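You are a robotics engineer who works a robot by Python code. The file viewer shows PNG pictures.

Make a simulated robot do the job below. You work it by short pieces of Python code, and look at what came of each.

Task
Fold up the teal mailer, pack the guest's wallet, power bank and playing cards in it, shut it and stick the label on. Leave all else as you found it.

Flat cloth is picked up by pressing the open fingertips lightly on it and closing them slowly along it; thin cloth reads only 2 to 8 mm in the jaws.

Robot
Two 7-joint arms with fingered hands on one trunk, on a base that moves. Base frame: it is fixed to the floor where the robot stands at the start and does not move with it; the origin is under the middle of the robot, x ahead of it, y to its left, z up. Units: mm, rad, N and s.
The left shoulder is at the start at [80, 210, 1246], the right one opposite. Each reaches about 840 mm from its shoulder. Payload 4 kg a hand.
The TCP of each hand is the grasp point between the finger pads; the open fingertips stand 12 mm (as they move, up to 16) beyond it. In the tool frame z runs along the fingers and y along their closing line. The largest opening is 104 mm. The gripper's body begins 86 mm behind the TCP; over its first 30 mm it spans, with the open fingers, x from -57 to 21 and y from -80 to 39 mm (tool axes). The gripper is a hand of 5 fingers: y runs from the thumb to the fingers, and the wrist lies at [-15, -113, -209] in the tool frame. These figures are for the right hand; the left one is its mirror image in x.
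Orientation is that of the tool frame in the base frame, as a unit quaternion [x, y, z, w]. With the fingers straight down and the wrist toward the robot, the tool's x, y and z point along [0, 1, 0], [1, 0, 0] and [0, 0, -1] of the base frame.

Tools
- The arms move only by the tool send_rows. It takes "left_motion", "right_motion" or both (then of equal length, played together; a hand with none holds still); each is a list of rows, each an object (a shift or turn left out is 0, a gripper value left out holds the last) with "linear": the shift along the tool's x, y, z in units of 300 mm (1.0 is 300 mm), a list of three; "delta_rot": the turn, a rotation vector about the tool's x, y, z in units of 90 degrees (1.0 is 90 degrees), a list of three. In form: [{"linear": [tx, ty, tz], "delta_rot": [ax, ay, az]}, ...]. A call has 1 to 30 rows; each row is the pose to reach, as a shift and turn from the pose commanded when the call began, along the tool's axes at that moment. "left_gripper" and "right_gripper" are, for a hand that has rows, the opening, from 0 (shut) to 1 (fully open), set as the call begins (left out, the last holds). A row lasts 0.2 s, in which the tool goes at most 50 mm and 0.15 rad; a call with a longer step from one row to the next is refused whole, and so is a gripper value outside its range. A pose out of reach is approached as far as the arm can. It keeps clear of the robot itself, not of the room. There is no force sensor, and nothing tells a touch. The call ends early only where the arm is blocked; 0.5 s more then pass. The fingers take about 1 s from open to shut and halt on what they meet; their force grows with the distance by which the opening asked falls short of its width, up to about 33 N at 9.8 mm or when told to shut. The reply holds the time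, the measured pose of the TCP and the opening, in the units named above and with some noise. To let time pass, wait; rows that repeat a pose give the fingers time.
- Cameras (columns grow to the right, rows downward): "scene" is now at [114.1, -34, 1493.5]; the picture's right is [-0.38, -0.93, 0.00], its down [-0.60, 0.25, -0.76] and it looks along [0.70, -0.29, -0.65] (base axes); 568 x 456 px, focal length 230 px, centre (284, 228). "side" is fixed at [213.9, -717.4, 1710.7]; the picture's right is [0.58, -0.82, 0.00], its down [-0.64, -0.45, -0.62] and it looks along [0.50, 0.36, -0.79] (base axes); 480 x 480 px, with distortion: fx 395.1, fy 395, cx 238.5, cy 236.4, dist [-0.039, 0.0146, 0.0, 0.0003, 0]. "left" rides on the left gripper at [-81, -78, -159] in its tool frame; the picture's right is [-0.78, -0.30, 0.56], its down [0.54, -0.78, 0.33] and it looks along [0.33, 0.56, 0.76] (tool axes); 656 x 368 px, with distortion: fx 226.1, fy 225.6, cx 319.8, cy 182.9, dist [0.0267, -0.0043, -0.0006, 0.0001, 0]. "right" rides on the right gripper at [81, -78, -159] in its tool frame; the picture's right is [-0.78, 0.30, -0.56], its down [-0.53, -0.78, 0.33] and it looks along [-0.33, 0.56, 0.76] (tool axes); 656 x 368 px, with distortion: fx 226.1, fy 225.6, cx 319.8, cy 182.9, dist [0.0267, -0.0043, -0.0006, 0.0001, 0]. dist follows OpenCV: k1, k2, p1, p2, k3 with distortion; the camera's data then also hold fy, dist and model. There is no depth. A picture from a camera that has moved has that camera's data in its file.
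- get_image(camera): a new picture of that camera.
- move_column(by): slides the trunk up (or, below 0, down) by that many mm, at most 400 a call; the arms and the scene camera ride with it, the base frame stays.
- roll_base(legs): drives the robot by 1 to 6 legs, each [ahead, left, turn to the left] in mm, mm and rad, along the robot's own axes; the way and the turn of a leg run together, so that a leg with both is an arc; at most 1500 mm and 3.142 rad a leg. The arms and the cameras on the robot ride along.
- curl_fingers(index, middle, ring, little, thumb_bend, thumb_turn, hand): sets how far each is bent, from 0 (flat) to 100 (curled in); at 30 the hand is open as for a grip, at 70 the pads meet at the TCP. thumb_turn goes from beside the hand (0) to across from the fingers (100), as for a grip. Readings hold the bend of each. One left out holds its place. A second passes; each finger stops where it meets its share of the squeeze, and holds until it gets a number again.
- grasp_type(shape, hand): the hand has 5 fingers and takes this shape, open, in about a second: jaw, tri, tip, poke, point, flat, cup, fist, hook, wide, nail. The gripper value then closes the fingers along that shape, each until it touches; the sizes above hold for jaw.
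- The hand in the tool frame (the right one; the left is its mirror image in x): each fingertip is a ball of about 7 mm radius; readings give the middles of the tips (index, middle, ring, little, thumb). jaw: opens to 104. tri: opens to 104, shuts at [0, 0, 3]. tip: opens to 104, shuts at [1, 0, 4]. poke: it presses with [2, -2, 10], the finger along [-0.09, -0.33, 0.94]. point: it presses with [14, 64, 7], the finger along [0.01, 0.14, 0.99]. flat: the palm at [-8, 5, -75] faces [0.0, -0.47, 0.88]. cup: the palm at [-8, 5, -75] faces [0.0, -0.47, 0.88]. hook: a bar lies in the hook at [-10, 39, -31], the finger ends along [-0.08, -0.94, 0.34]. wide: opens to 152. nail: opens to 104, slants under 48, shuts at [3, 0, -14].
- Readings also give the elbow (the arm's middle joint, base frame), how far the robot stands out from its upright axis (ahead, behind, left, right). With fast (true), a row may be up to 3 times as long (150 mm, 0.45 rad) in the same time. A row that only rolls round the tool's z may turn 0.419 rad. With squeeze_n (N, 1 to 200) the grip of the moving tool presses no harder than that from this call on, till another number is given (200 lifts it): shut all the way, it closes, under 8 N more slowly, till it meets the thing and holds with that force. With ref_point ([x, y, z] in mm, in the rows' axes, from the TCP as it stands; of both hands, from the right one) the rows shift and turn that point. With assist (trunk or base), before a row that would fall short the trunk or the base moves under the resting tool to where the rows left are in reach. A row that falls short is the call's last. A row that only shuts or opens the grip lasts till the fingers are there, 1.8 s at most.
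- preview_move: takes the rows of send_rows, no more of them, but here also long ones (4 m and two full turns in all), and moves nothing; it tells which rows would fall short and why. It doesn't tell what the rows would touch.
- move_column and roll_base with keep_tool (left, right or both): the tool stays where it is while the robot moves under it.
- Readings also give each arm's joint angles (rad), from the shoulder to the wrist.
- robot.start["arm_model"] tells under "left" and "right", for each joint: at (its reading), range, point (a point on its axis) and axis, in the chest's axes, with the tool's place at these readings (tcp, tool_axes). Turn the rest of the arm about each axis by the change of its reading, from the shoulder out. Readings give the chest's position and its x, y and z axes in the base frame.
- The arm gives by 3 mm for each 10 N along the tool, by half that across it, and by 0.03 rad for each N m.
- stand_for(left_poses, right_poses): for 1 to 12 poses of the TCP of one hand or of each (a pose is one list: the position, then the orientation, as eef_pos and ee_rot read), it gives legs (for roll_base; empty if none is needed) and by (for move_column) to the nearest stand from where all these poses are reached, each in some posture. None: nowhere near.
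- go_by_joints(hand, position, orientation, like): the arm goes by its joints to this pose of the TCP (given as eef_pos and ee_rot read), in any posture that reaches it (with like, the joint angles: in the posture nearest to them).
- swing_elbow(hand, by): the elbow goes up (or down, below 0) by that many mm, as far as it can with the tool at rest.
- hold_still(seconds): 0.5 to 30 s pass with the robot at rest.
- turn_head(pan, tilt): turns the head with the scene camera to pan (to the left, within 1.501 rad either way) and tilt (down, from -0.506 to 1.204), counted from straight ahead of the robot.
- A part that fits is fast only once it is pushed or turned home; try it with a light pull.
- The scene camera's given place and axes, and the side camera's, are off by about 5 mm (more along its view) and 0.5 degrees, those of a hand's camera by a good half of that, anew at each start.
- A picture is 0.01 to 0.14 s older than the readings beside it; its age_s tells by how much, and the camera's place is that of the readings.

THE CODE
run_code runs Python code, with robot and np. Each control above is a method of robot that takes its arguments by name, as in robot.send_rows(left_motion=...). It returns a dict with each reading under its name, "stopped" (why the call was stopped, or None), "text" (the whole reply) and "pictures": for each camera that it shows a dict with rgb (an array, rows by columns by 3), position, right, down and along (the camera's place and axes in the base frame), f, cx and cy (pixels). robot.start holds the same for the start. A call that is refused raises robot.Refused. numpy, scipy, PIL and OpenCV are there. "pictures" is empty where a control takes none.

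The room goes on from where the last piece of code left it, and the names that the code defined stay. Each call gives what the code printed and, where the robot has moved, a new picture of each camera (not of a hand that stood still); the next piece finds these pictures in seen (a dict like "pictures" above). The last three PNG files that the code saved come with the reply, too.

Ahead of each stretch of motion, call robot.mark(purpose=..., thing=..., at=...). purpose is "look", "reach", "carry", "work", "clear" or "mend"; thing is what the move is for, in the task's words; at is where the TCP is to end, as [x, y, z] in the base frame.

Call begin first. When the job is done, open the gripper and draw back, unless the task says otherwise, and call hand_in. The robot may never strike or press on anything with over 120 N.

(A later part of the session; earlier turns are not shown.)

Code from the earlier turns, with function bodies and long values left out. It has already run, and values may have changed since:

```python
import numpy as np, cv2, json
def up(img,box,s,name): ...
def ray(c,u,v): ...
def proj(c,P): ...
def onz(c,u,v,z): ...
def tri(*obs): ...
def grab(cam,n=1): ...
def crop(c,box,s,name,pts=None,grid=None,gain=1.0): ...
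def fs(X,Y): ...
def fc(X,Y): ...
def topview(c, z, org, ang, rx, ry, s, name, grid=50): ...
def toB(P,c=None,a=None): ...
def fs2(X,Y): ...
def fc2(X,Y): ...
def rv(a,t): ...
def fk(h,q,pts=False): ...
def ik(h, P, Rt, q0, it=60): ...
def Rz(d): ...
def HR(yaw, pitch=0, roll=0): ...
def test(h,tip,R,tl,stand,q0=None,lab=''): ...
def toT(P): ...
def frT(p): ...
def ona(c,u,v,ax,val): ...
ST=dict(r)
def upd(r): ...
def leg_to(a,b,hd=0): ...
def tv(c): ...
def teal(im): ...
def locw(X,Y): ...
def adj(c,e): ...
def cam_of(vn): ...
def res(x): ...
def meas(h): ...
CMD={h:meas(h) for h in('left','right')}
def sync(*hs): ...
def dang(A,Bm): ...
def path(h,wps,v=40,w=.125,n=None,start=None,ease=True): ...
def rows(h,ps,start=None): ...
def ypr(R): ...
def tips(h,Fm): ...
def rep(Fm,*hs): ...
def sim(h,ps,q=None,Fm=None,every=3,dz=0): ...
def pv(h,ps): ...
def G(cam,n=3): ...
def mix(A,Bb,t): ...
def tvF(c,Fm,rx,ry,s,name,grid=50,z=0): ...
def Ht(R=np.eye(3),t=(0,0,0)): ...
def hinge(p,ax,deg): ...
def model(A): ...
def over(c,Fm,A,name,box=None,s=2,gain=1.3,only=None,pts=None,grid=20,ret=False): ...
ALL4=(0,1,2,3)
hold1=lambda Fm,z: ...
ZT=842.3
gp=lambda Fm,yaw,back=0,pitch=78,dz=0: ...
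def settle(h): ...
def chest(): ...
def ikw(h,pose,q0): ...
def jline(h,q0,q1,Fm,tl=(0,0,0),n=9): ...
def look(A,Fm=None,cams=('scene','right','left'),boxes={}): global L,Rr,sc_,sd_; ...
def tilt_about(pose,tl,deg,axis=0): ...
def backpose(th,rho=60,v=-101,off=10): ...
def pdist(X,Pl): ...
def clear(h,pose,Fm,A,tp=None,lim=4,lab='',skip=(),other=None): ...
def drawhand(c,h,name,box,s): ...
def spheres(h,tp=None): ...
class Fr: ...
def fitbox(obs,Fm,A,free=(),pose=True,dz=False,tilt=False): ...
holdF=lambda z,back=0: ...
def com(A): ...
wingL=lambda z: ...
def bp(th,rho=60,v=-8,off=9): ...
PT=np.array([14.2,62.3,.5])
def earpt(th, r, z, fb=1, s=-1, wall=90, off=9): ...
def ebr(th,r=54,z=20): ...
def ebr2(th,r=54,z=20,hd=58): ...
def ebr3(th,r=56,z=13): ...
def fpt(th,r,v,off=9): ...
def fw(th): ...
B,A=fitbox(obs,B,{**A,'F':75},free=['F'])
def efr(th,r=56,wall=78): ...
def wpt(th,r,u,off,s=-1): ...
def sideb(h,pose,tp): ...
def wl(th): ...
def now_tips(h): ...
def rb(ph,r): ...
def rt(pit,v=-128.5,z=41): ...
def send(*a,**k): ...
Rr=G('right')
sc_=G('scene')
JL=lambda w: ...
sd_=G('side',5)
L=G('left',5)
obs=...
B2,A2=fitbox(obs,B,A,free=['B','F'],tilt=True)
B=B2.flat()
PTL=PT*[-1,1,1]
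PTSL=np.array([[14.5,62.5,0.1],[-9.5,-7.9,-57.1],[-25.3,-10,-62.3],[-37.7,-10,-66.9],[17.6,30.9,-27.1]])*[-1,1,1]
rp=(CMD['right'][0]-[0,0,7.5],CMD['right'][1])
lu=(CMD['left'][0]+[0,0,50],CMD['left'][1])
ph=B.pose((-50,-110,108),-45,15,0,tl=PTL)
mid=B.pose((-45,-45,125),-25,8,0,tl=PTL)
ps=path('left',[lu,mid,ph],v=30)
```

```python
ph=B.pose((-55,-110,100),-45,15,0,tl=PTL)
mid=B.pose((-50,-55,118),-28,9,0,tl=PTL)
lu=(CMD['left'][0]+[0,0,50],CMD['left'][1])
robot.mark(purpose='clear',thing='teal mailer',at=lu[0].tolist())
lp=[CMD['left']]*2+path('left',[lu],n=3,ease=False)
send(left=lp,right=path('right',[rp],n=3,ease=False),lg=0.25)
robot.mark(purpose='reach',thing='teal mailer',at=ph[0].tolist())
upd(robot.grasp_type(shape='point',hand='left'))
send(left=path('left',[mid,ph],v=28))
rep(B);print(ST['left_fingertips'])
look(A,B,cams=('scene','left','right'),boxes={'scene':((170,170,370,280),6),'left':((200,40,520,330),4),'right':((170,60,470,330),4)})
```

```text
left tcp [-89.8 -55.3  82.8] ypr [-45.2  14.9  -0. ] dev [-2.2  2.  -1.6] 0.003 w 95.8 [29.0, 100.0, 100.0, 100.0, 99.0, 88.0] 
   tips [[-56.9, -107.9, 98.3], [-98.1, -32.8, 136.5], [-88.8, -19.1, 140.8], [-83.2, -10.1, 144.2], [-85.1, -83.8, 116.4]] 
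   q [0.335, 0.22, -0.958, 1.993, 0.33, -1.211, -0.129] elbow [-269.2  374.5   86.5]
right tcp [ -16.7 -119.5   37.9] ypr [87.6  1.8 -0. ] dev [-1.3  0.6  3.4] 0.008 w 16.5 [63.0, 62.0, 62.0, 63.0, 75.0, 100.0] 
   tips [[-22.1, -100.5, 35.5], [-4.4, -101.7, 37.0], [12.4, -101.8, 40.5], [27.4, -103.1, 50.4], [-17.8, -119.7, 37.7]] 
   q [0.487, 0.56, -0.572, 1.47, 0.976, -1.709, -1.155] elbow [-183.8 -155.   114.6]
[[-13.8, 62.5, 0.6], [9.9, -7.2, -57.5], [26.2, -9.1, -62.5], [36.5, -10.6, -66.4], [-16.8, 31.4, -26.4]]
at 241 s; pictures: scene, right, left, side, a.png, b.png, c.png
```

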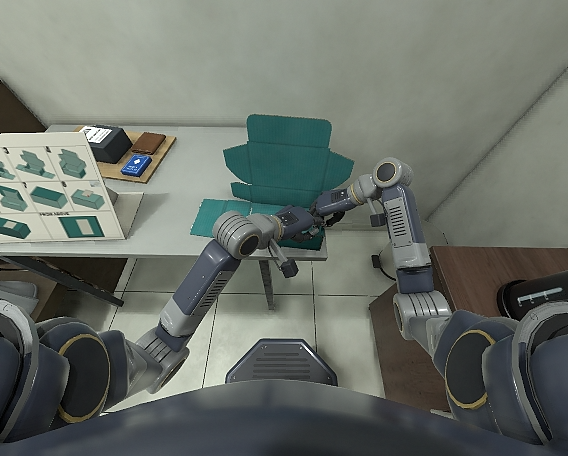

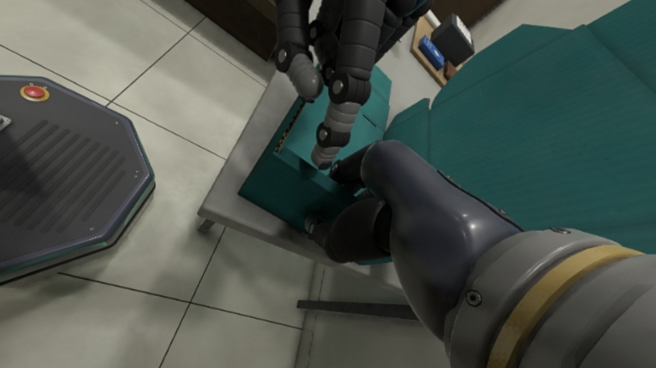

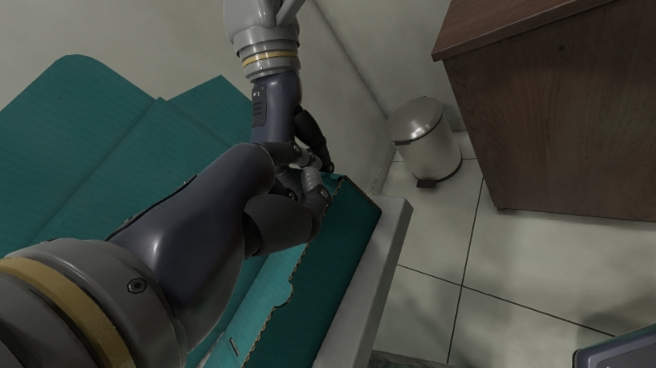

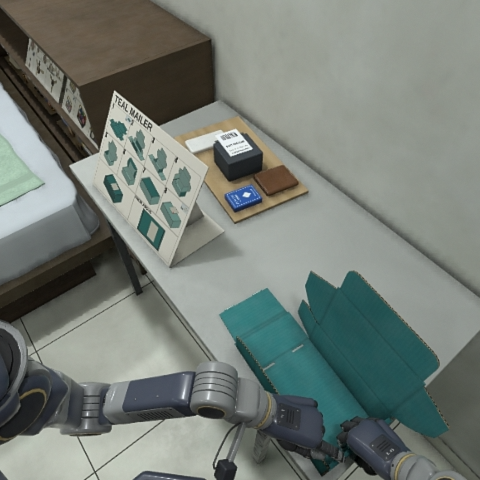

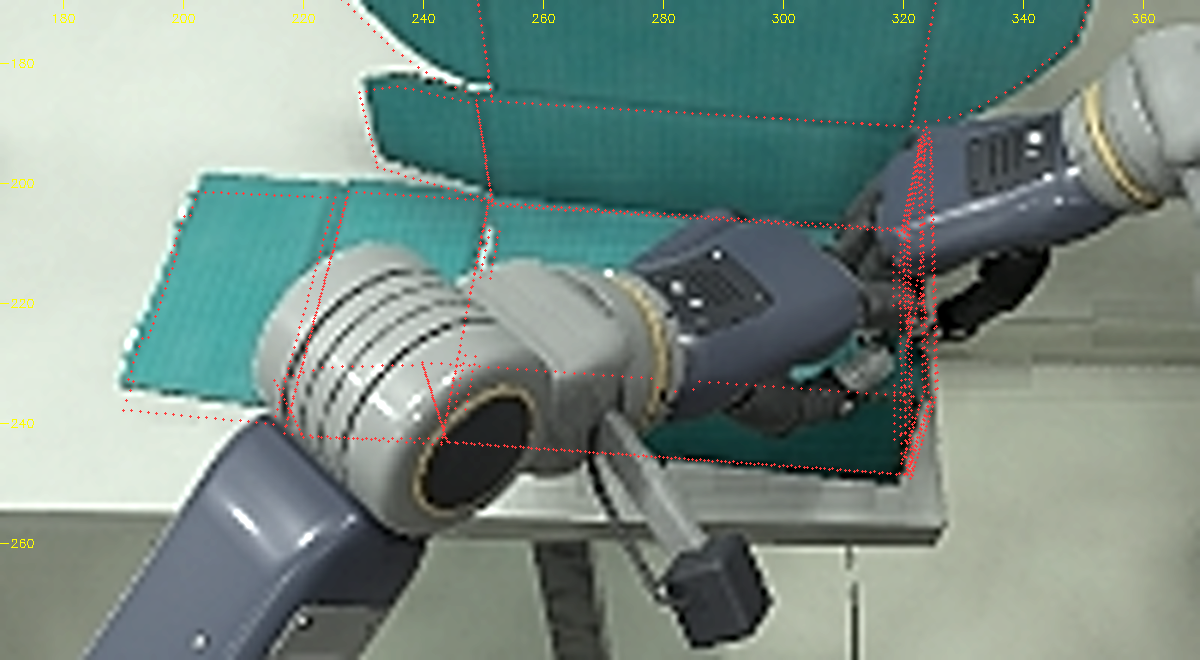

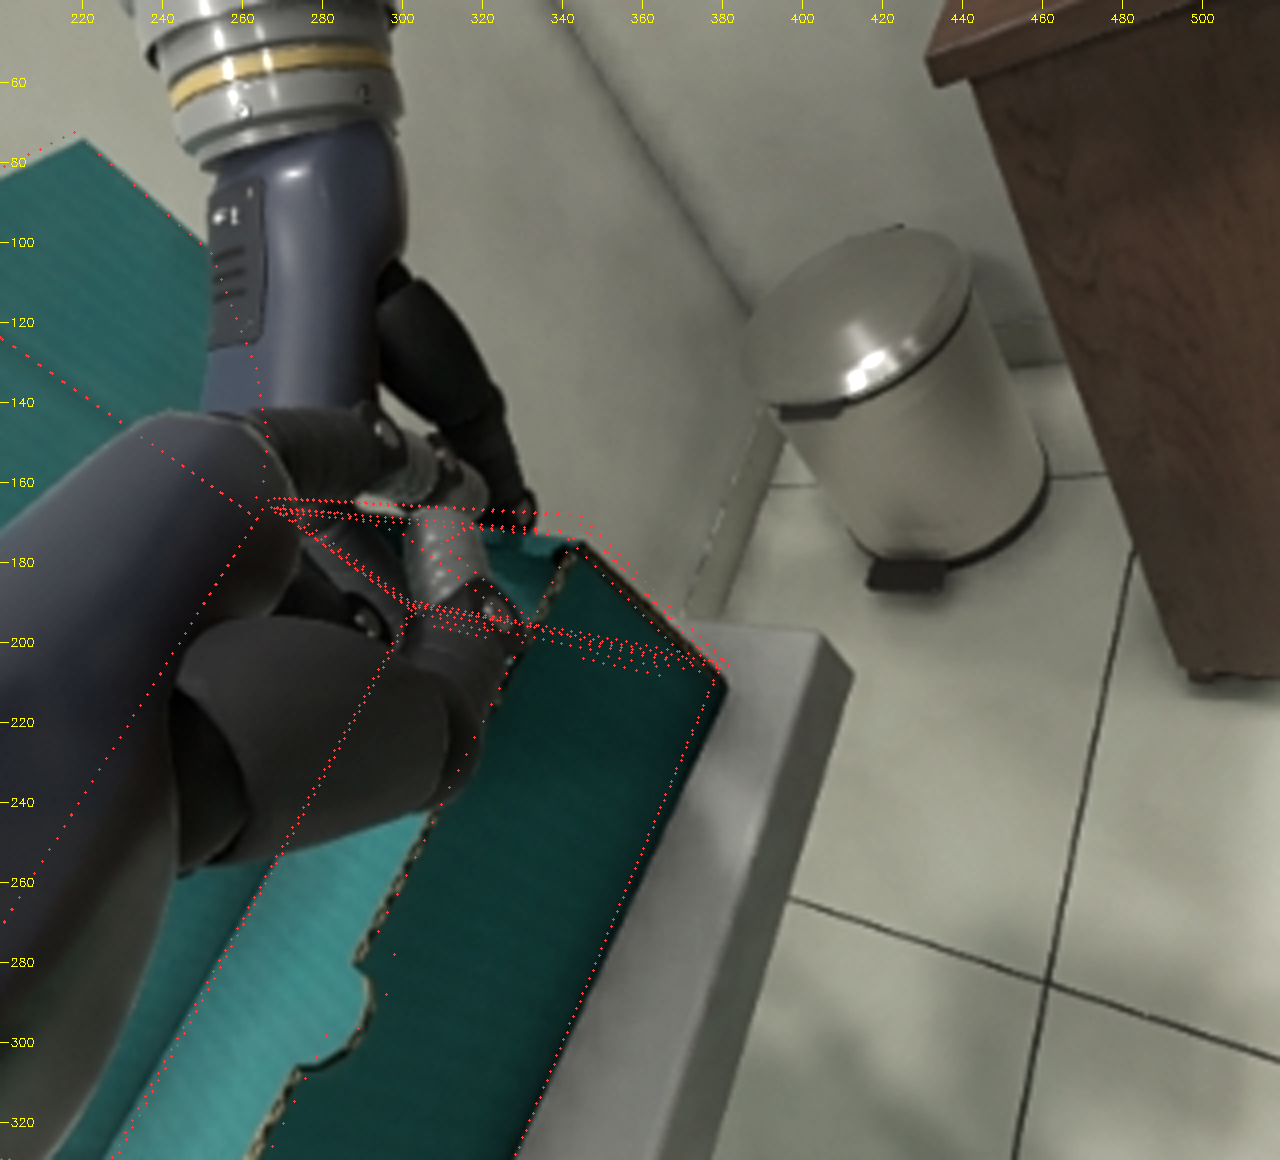

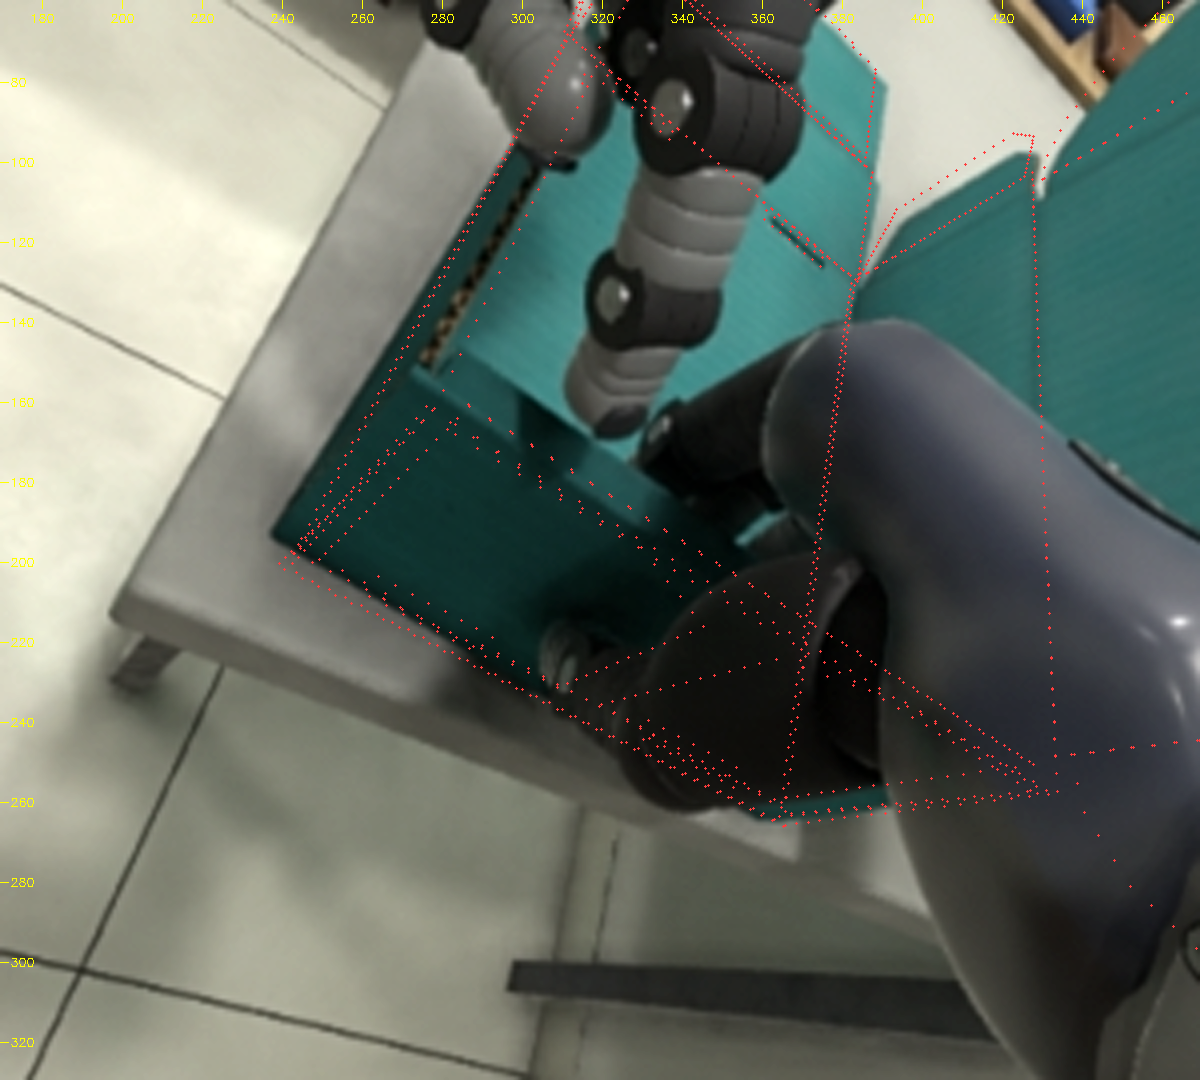

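```python
obs=[(Rr,(239,193),'base',0),(Rr,(361,264),'base',1),(Rr,(369,120),'slotL1',ALL4),(L,(380,210),'base',0),(sc_,(189.8,234),'iL',1),(sc_,(203,198.5),'iL',10),(L,(220,74.5),'fR',5),(L,(344,176),'F',1),(Rr,(276,150),'F',1)]
B,A=fitbox(obs,B,A,free=['B','F'])
print(tips('right',B).round(1),tips('left',B)[0])
for c,uv in((Rr,(283,147)),(Rr,(300,157.5)),(Rr,(335,179)),(Rr,(272.5,151)),(Rr,(300,167.5)),(Rr,(330,187.5)),(L,(338,177.5)),(L,(345,175))): print(B.l(onz(c,*uv,ZT+80)).round(1))
```

```text
Fr(108.4,131.1,-6.1,z-0.0,rx0.0,ry0.0) {'B': 83.4, 'F': 88.9} res [0.1, -0.1, 1.1, 0.0, 1.1, 0.3, 1.8, 0.3, -0.5, 0.4, 0.4, 0.3, -1.7, -1.0, 1.0, 0.7, 0.3, 0.5]
[[ -17.7 -104.8   35.5]
 [   0.  -105.3   37. ]
 [  16.8 -104.7   40.5]
 [  31.8 -105.4   50.4]
 [ -12.7 -123.8   37.7]] [ -52.2 -113.7   98.3]
[ -74.8 -111.9   80. ]
[ -61.6 -110.8   80. ]
[ -31.4 -108.3   80. ]
[ -79.2 -119.4   80. ]
[ -58.8 -117.8   80. ]
[ -33.1 -117.4   80. ]
[ -72.  -111.6   80. ]
[ -79.  -115.3   80. ]
at 241 s; pictures: none, as the robot has not moved
```

```python
sync('left')
p0=B.pose((-52,-110.5,93),-47,15,0,tl=PTL);p1=B.pose((-52,-110.5,77),-47,15,0,tl=PTL)
robot.mark(purpose='work',thing='teal mailer',at=p1[0].tolist())
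r=send(left=[p0]+path('left',[p1],n=4,start=p0,ease=False)+[p1])
print([l for l in r['text'].split('\n') if not l.startswith(('left_','right_','chest','robot','stands','head','trunk'))])
rep(B);print(ST['left_fingertips'])
look(A,B,cams=('scene','left','right'),boxes={'scene':((170,170,370,280),6),'left':((250,100,420,260),7),'right':((220,100,420,280),6)})
```

```text
['t: 242.4', "left joints allow a turn about the tool's z of: [3.491, -1.745]"]
left tcp [-81.2 -59.5  67.6] ypr [-46.9  15.8  -0.3] dev [ 1.5 -2.8  6.2] 0.016 w 0.1 [25.0, 100.0, 100.0, 100.0, 99.0, 88.0] 
   tips [[-47.7, -116.1, 87.5], [-89.2, -36.0, 120.9], [-79.5, -22.5, 125.1], [-73.7, -13.6, 128.4], [-77.7, -87.6, 101.7]] 
   q [0.398, 0.185, -0.944, 1.937, 0.447, -1.159, -0.307] elbow [-280.3  374.9   82.2]
right tcp [ -11.5 -123.6   37.9] ypr [90.   1.7 -0. ] dev [-1.2  0.6  3.4] 0.008 w 16.5 [62.0, 63.0, 63.0, 63.0, 75.0, 100.0] 
   tips [[-17.6, -104.8, 35.5], [-0.4, -105.0, 36.3], [16.9, -104.6, 40.5], [31.9, -105.3, 50.4], [-12.6, -123.8, 37.7]] 
   q [0.487, 0.56, -0.572, 1.468, 0.976, -1.707, -1.157] elbow [-183.8 -155.   114.6]
[[-14.3, 67.2, -1.5], [9.9, -7.2, -57.5], [26.2, -9.1, -62.5], [36.5, -10.6, -66.4], [-16.8, 31.4, -26.4]]
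at 242 s; pictures: scene, left, side, a.png, b.png, c.png
```

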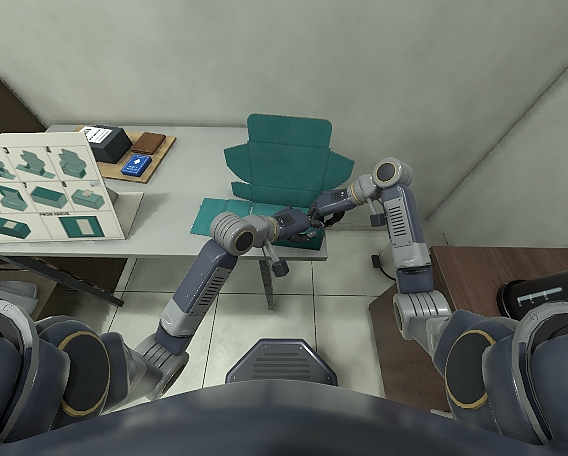

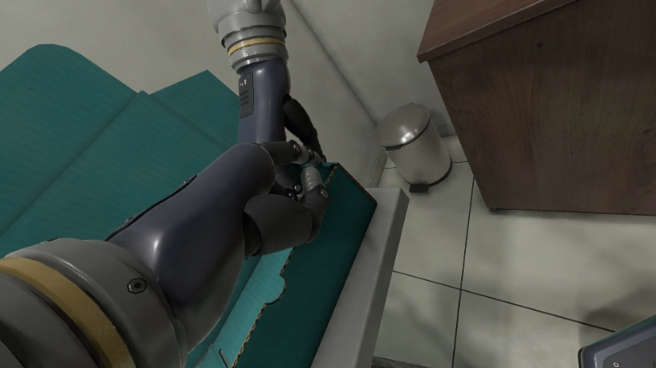

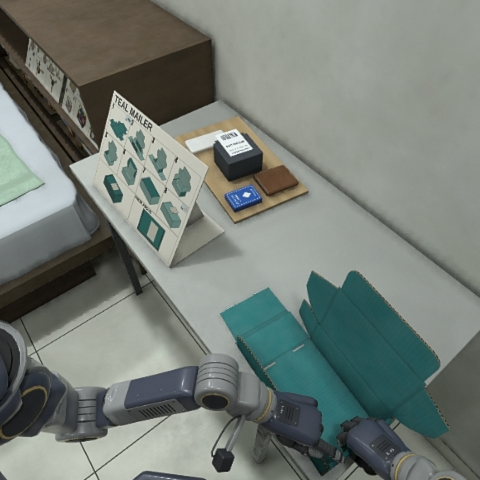

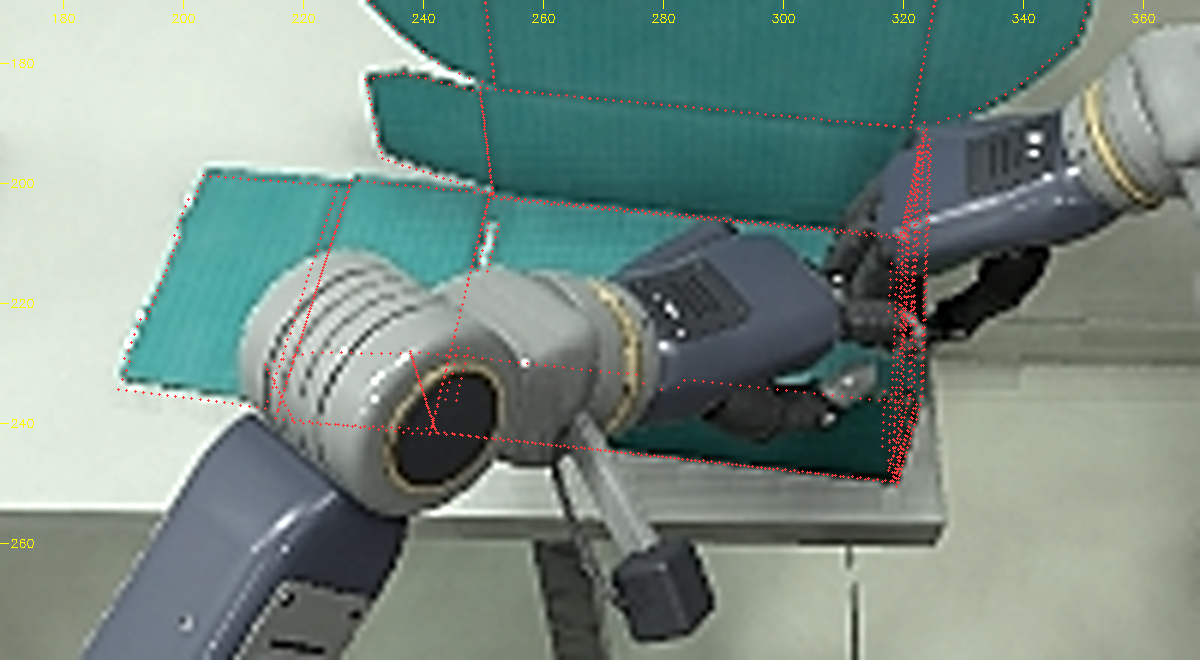

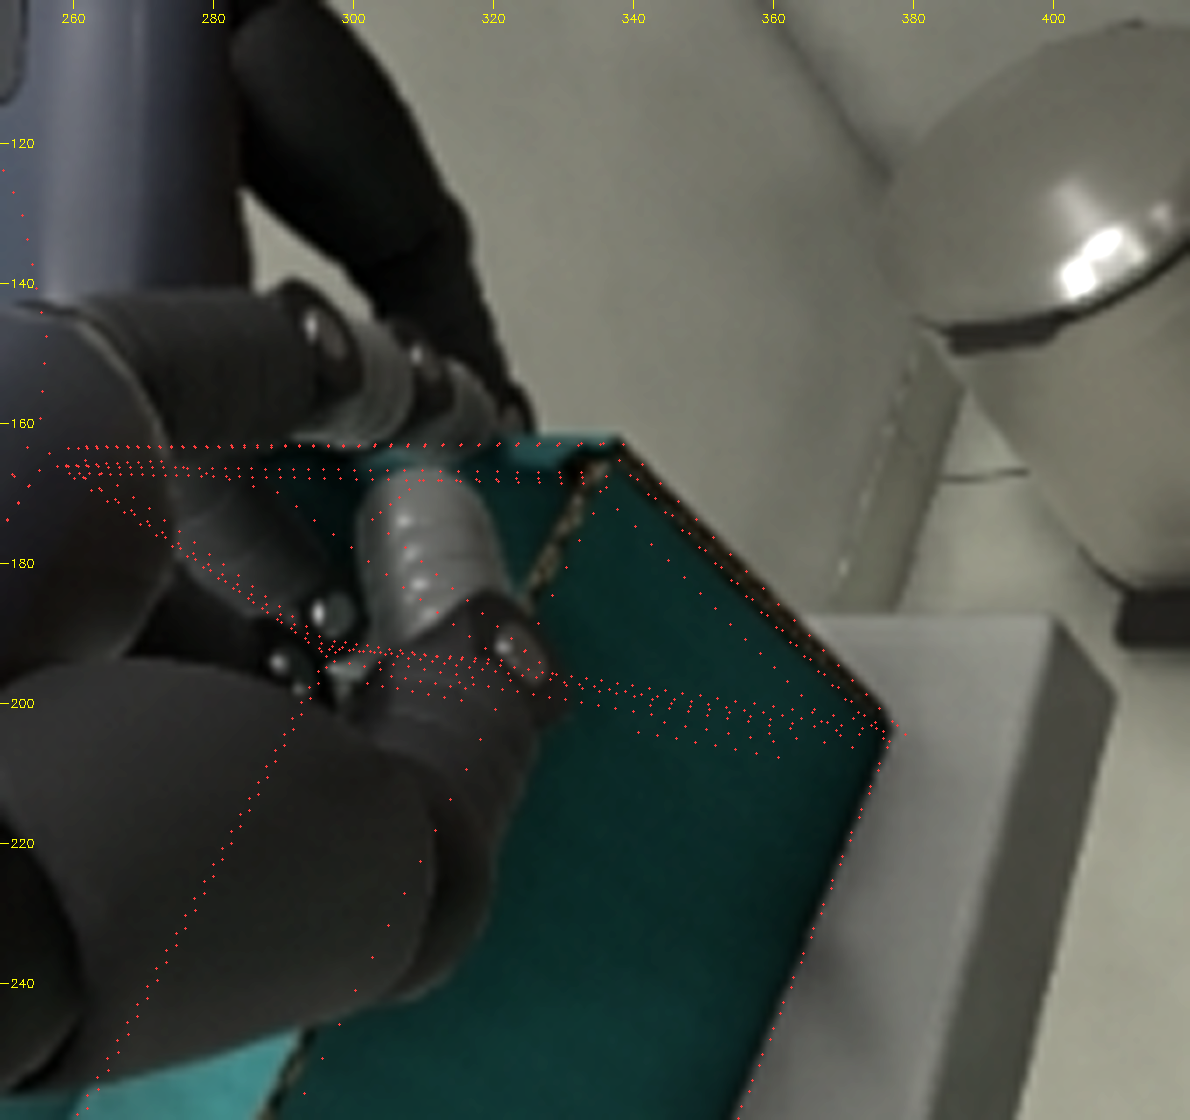

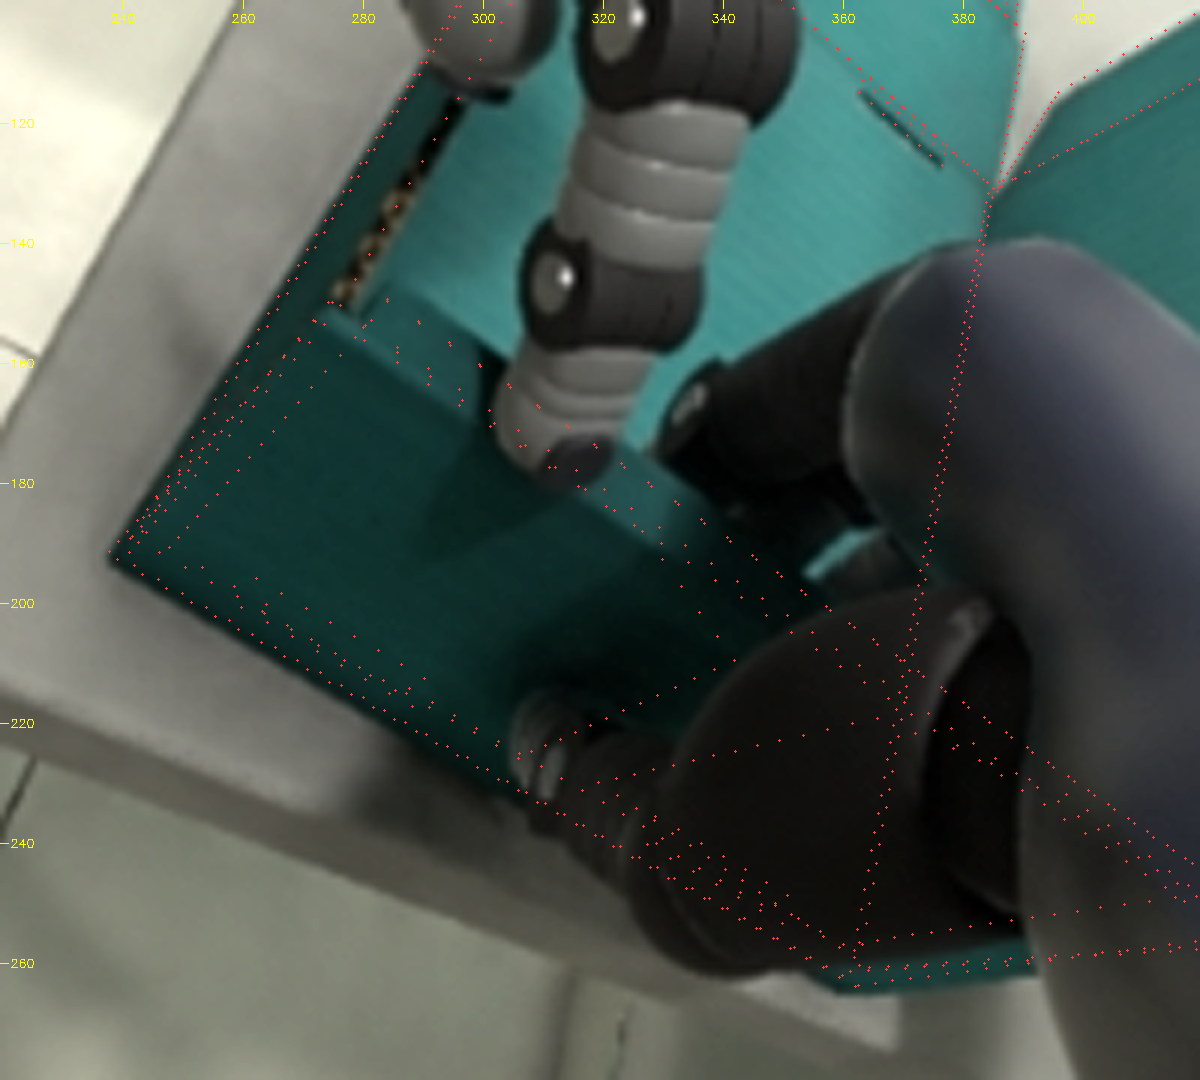

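```python
p2=B.pose((-54,-105.5,75),-47,11,0,tl=PTL)
r=send(left=path('left',[p2],n=3,ease=False)+[p2])
rep(B);print(ST['left_fingertips'])
look(A,B,cams=('right','side'),boxes={'side':((290,380,420,480),8),'right':((220,100,420,280),6)})
```

```text
left tcp [-85.  -55.8  70.7] ypr [-47.4  12.3  -0.1] dev [ 0.4 -4.8  7.1] 0.025 w 0.1 [24.0, 100.0, 100.0, 100.0, 99.0, 88.0] 
   tips [[-52.2, -114.9, 87.2], [-90.7, -34.8, 125.3], [-80.7, -21.7, 129.8], [-74.6, -13.0, 133.2], [-80.4, -85.6, 103.2]] 
   q [0.367, 0.255, -0.942, 1.937, 0.449, -1.239, -0.246] elbow [-259.4  381.5   89. ]
right tcp [ -11.6 -123.6   37.8] ypr [90.2  2.  -0.1] dev [-1.3  0.6  3.3] 0.012 w 16.5 [62.0, 63.0, 63.0, 63.0, 75.0, 100.0] 
   tips [[-17.7, -104.9, 35.5], [-0.5, -105.0, 36.3], [16.8, -104.6, 40.5], [31.8, -105.3, 50.4], [-12.7, -123.8, 37.6]] 
   q [0.485, 0.56, -0.572, 1.468, 0.976, -1.707, -1.157] elbow [-183.8 -155.   114.6]
[[-15.8, 67.7, -2.0], [9.9, -7.2, -57.5], [26.2, -9.1, -62.5], [36.5, -10.6, -66.4], [-16.8, 31.4, -26.4]]
at 244 s; pictures: scene, left, side, a.png, b.png
```

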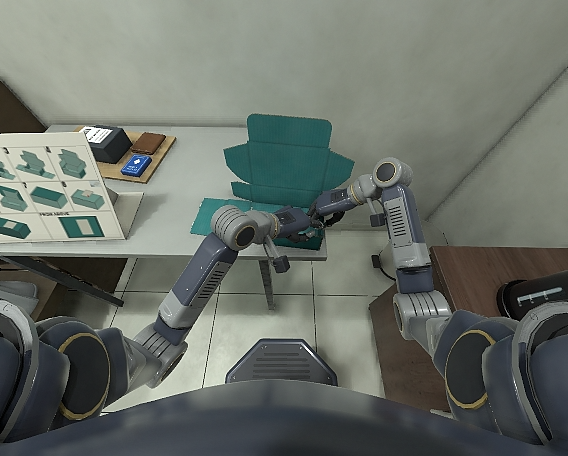

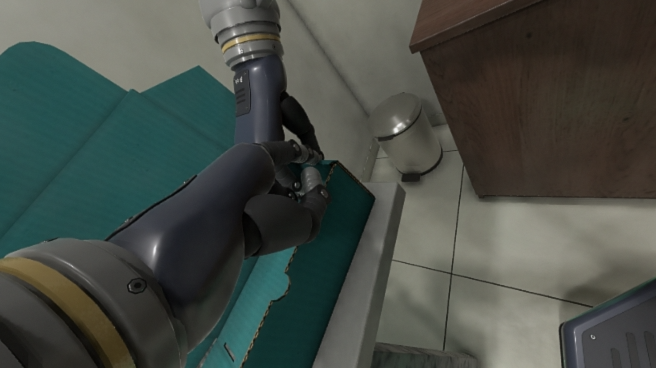

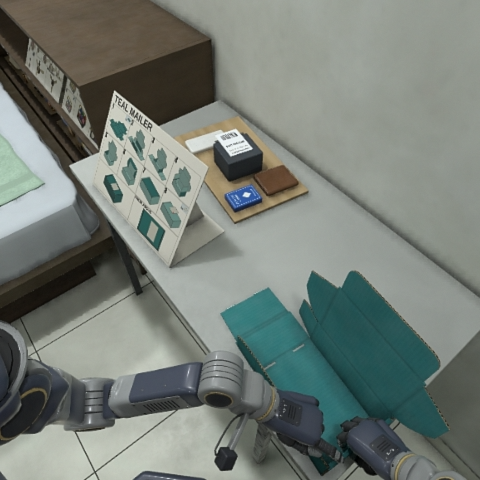

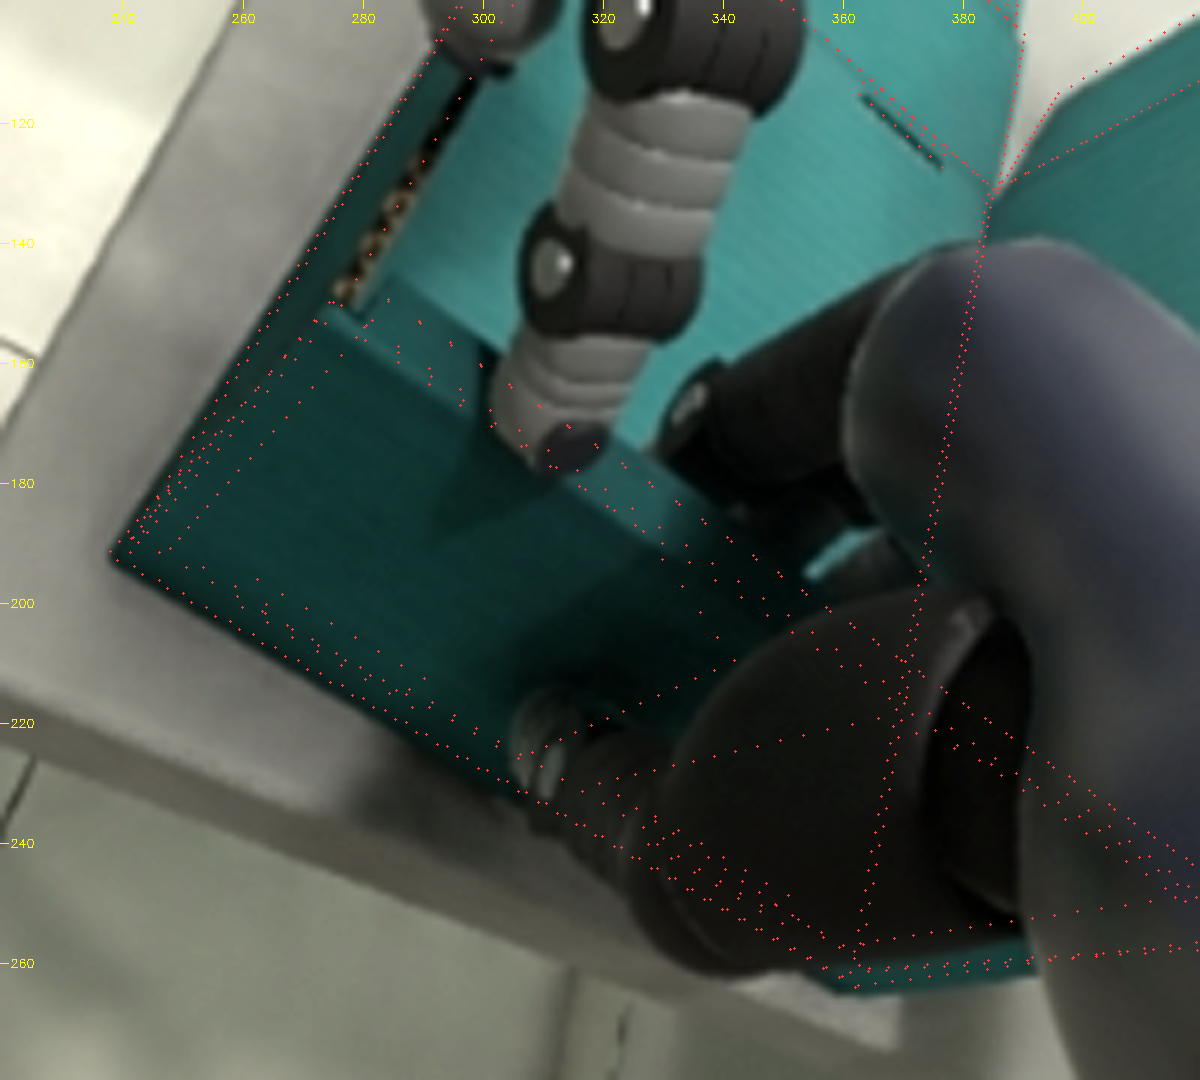

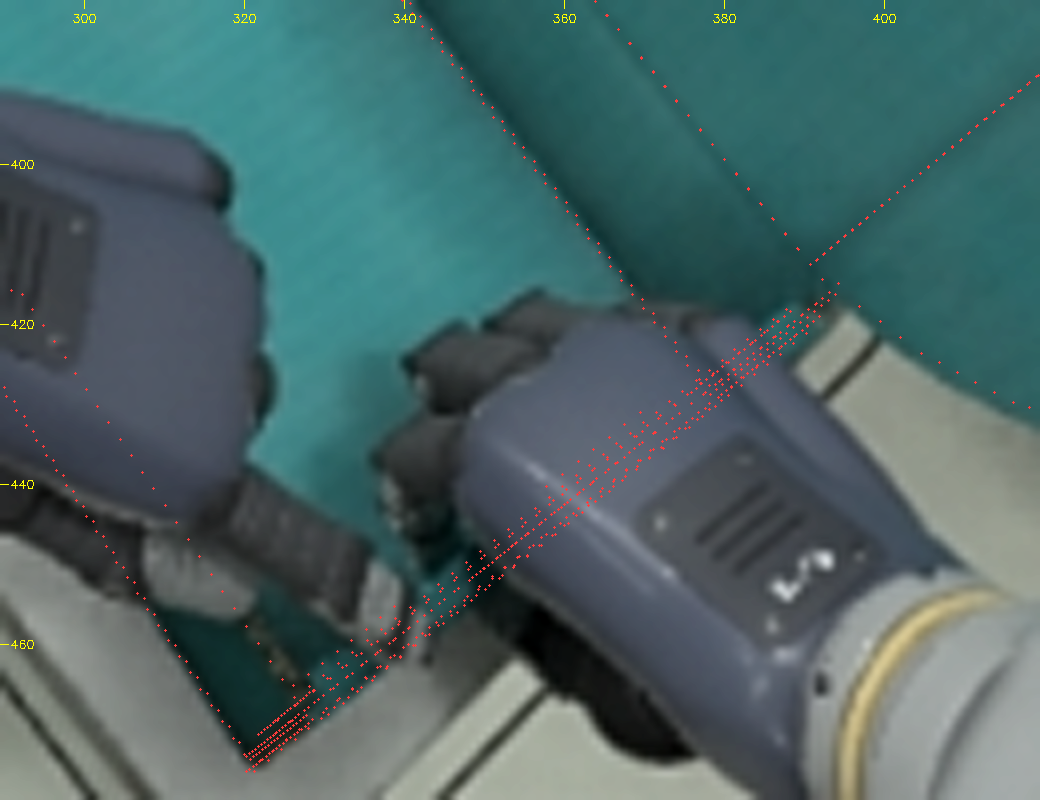

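```python
p3=B.pose((-54,-107,93),-47,8,0,tl=PTL)
send(left=path('left',[p3],n=2,ease=False))
t=tips('left',B)[0];print(t)
dv=-109.5-t[1]
p4=B.pose((-54,-107+dv,88),-47,8,0,tl=PTL);p5=B.pose((-54,-106+dv,75),-47,8,0,tl=PTL)
r=send(left=[p4]+path('left',[p5],n=3,start=p4,ease=False)+[p5])
print([l for l in r['text'].split('\n') if not l.startswith(('left_','right_','chest','robot','stands','head','trunk'))])
rep(B);print(ST['left_fingertips'])
look(A,B,cams=('right','left'),boxes={'left':((250,100,420,260),7),'right':((220,100,420,280),6)})
```

```text
[-62.9 -93.5  89.9]
['t: 245.8', "left joints allow a turn about the tool's z of: [3.316, -1.571]"]
left tcp [-85.  -68.   68.4] ypr [-47.    8.2  -0.1] dev [ 0.7 -0.9  1.6] 0.003 w 0.0 [29.0, 100.0, 100.0, 100.0, 99.0, 88.0] 
   tips [[-52.3, -122.7, 77.3], [-88.1, -50.1, 124.3], [-77.9, -37.0, 128.9], [-71.8, -28.5, 132.6], [-78.6, -99.5, 99.0]] 
   q [0.26, 0.354, -0.942, 1.895, 0.417, -1.302, -0.106] elbow [-227.8  379.7   98.5]
right tcp [ -11.2 -122.1   37.9] ypr [89.9  2.   0. ] dev [-1.   2.1  3.4] 0.009 w 14.9 [61.0, 64.0, 65.0, 64.0, 74.0, 100.0] 
   tips [[-17.7, -102.7, 35.7], [-0.9, -103.6, 36.1], [15.3, -104.9, 40.4], [31.5, -104.6, 50.5], [-13.7, -121.3, 37.7]] 
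   q [0.487, 0.559, -0.571, 1.471, 0.976, -1.707, -1.152] elbow [-184.5 -153.6  119.2]
[[-13.3, 62.9, 0.0], [9.9, -7.2, -57.5], [26.2, -9.1, -62.5], [36.5, -10.6, -66.4], [-16.8, 31.4, -26.4]]
at 246 s; pictures: scene, left, side, a.png, b.png
```

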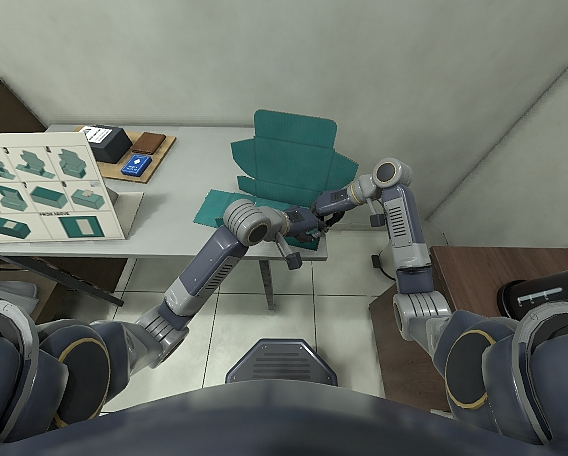

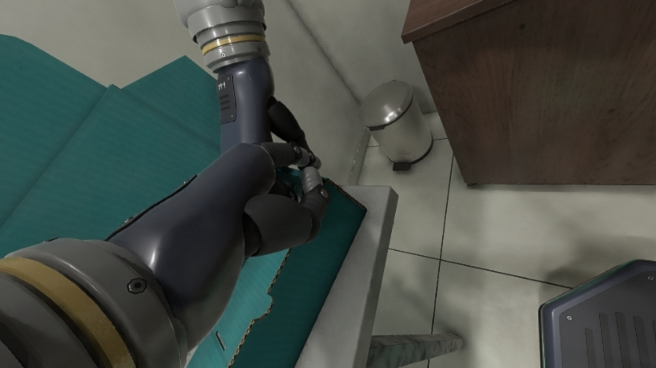

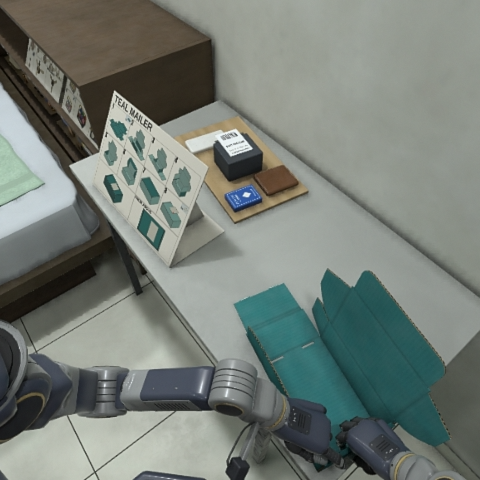

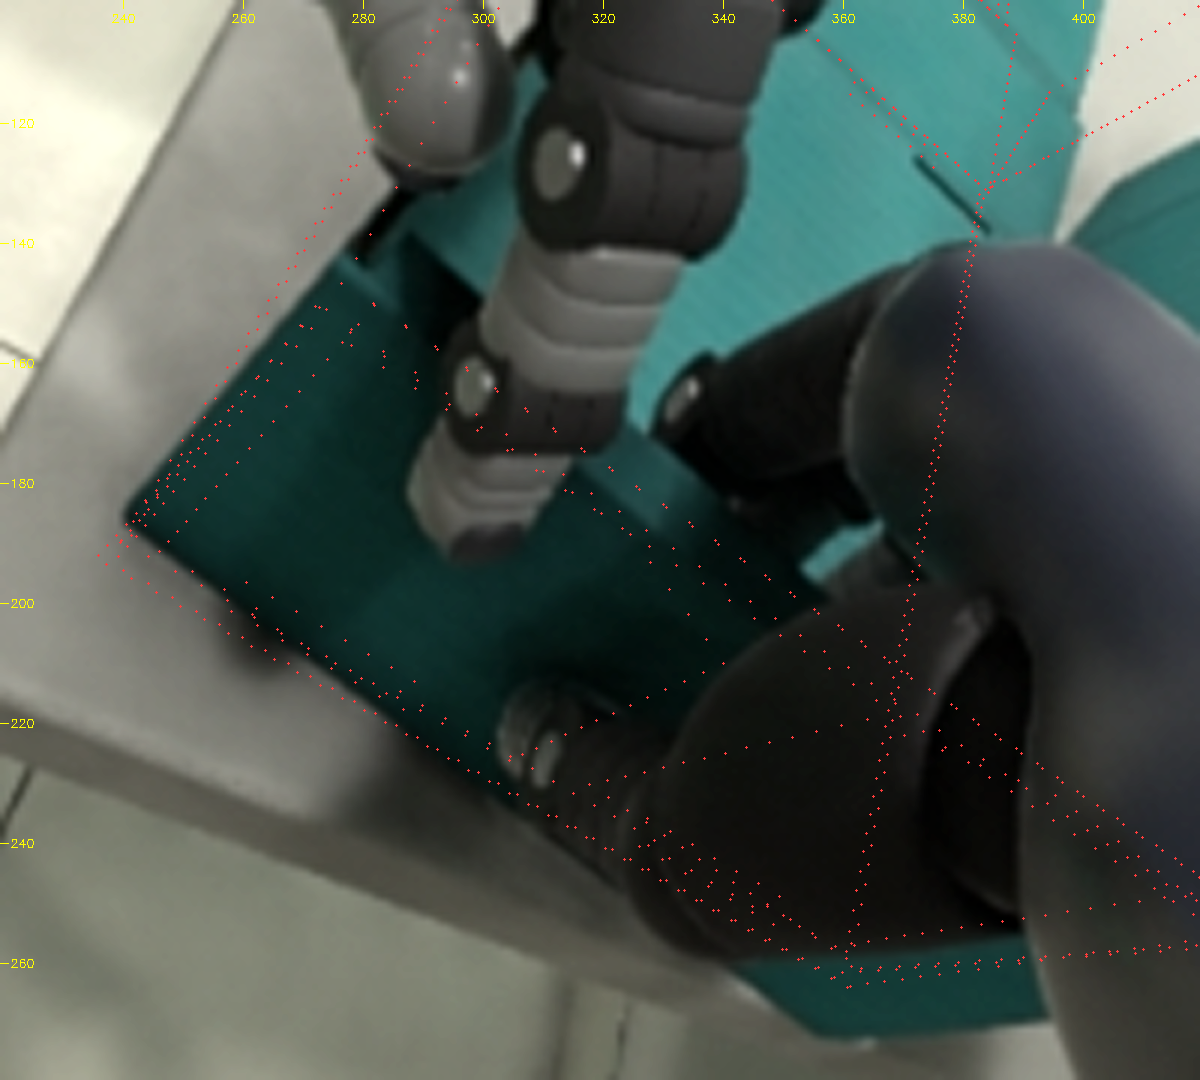

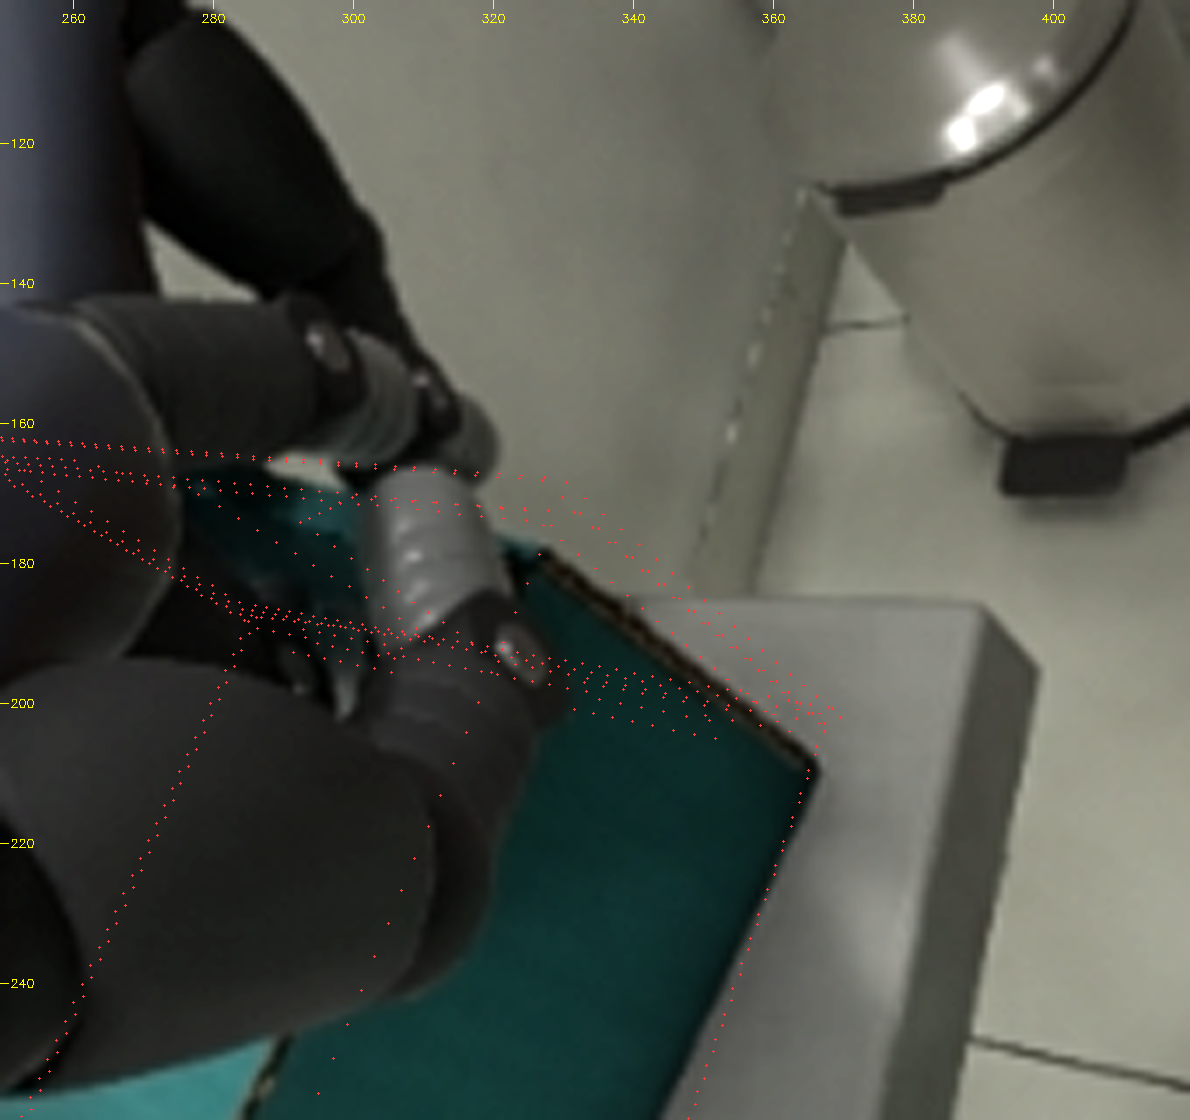

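```python
robot.mark(purpose='mend',thing='teal mailer',at=p3[0].tolist())
u1=B.pose((-54,-121,93),-47,8,0,tl=PTL);u2=B.pose((-52,-104,97),-50,8,0,tl=PTL)
send(left=path('left',[u1,u2],v=12)+[u2])
rep(B);print(ST['left_fingertips'])
look(A,B,cams=('right','left','scene'),boxes={'left':((200,40,520,330),4),'right':((220,80,440,290),5),'scene':((170,100,370,280),6)})
```

```text
left tcp [-80.7 -49.   89.5] ypr [-49.8   8.2  -0.3] dev [ 0.2 -1.4  0.7] 0.006 w 0.0 [29.0, 100.0, 100.0, 100.0, 99.0, 88.0] 
   tips [[-50.6, -105.1, 98.5], [-82.8, -30.7, 145.3], [-72.0, -18.2, 149.9], [-65.5, -10.0, 153.5], [-75.8, -80.6, 120.2]] 
   q [0.3, 0.412, -0.899, 1.922, 0.538, -1.377, -0.178] elbow [-213.9  390.   100.3]
right tcp [ -11.5 -122.2   37.8] ypr [89.9  2.   0. ] dev [-1.3  2.   3.3] 0.009 w 15.1 [61.0, 64.0, 65.0, 64.0, 74.0, 100.0] 
   tips [[-17.6, -103.6, 35.7], [-0.4, -103.8, 37.3], [16.2, -104.7, 40.3], [31.2, -104.7, 50.4], [-14.0, -121.4, 37.6]] 
   q [0.487, 0.559, -0.572, 1.471, 0.976, -1.709, -1.154] elbow [-184.5 -153.6  119.2]
[[-13.3, 62.9, 0.0], [9.9, -7.2, -57.5], [26.2, -9.1, -62.5], [36.5, -10.6, -66.4], [-16.8, 31.4, -26.4]]
at 247 s; pictures: scene, left, side, a.png, b.png, c.png
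```

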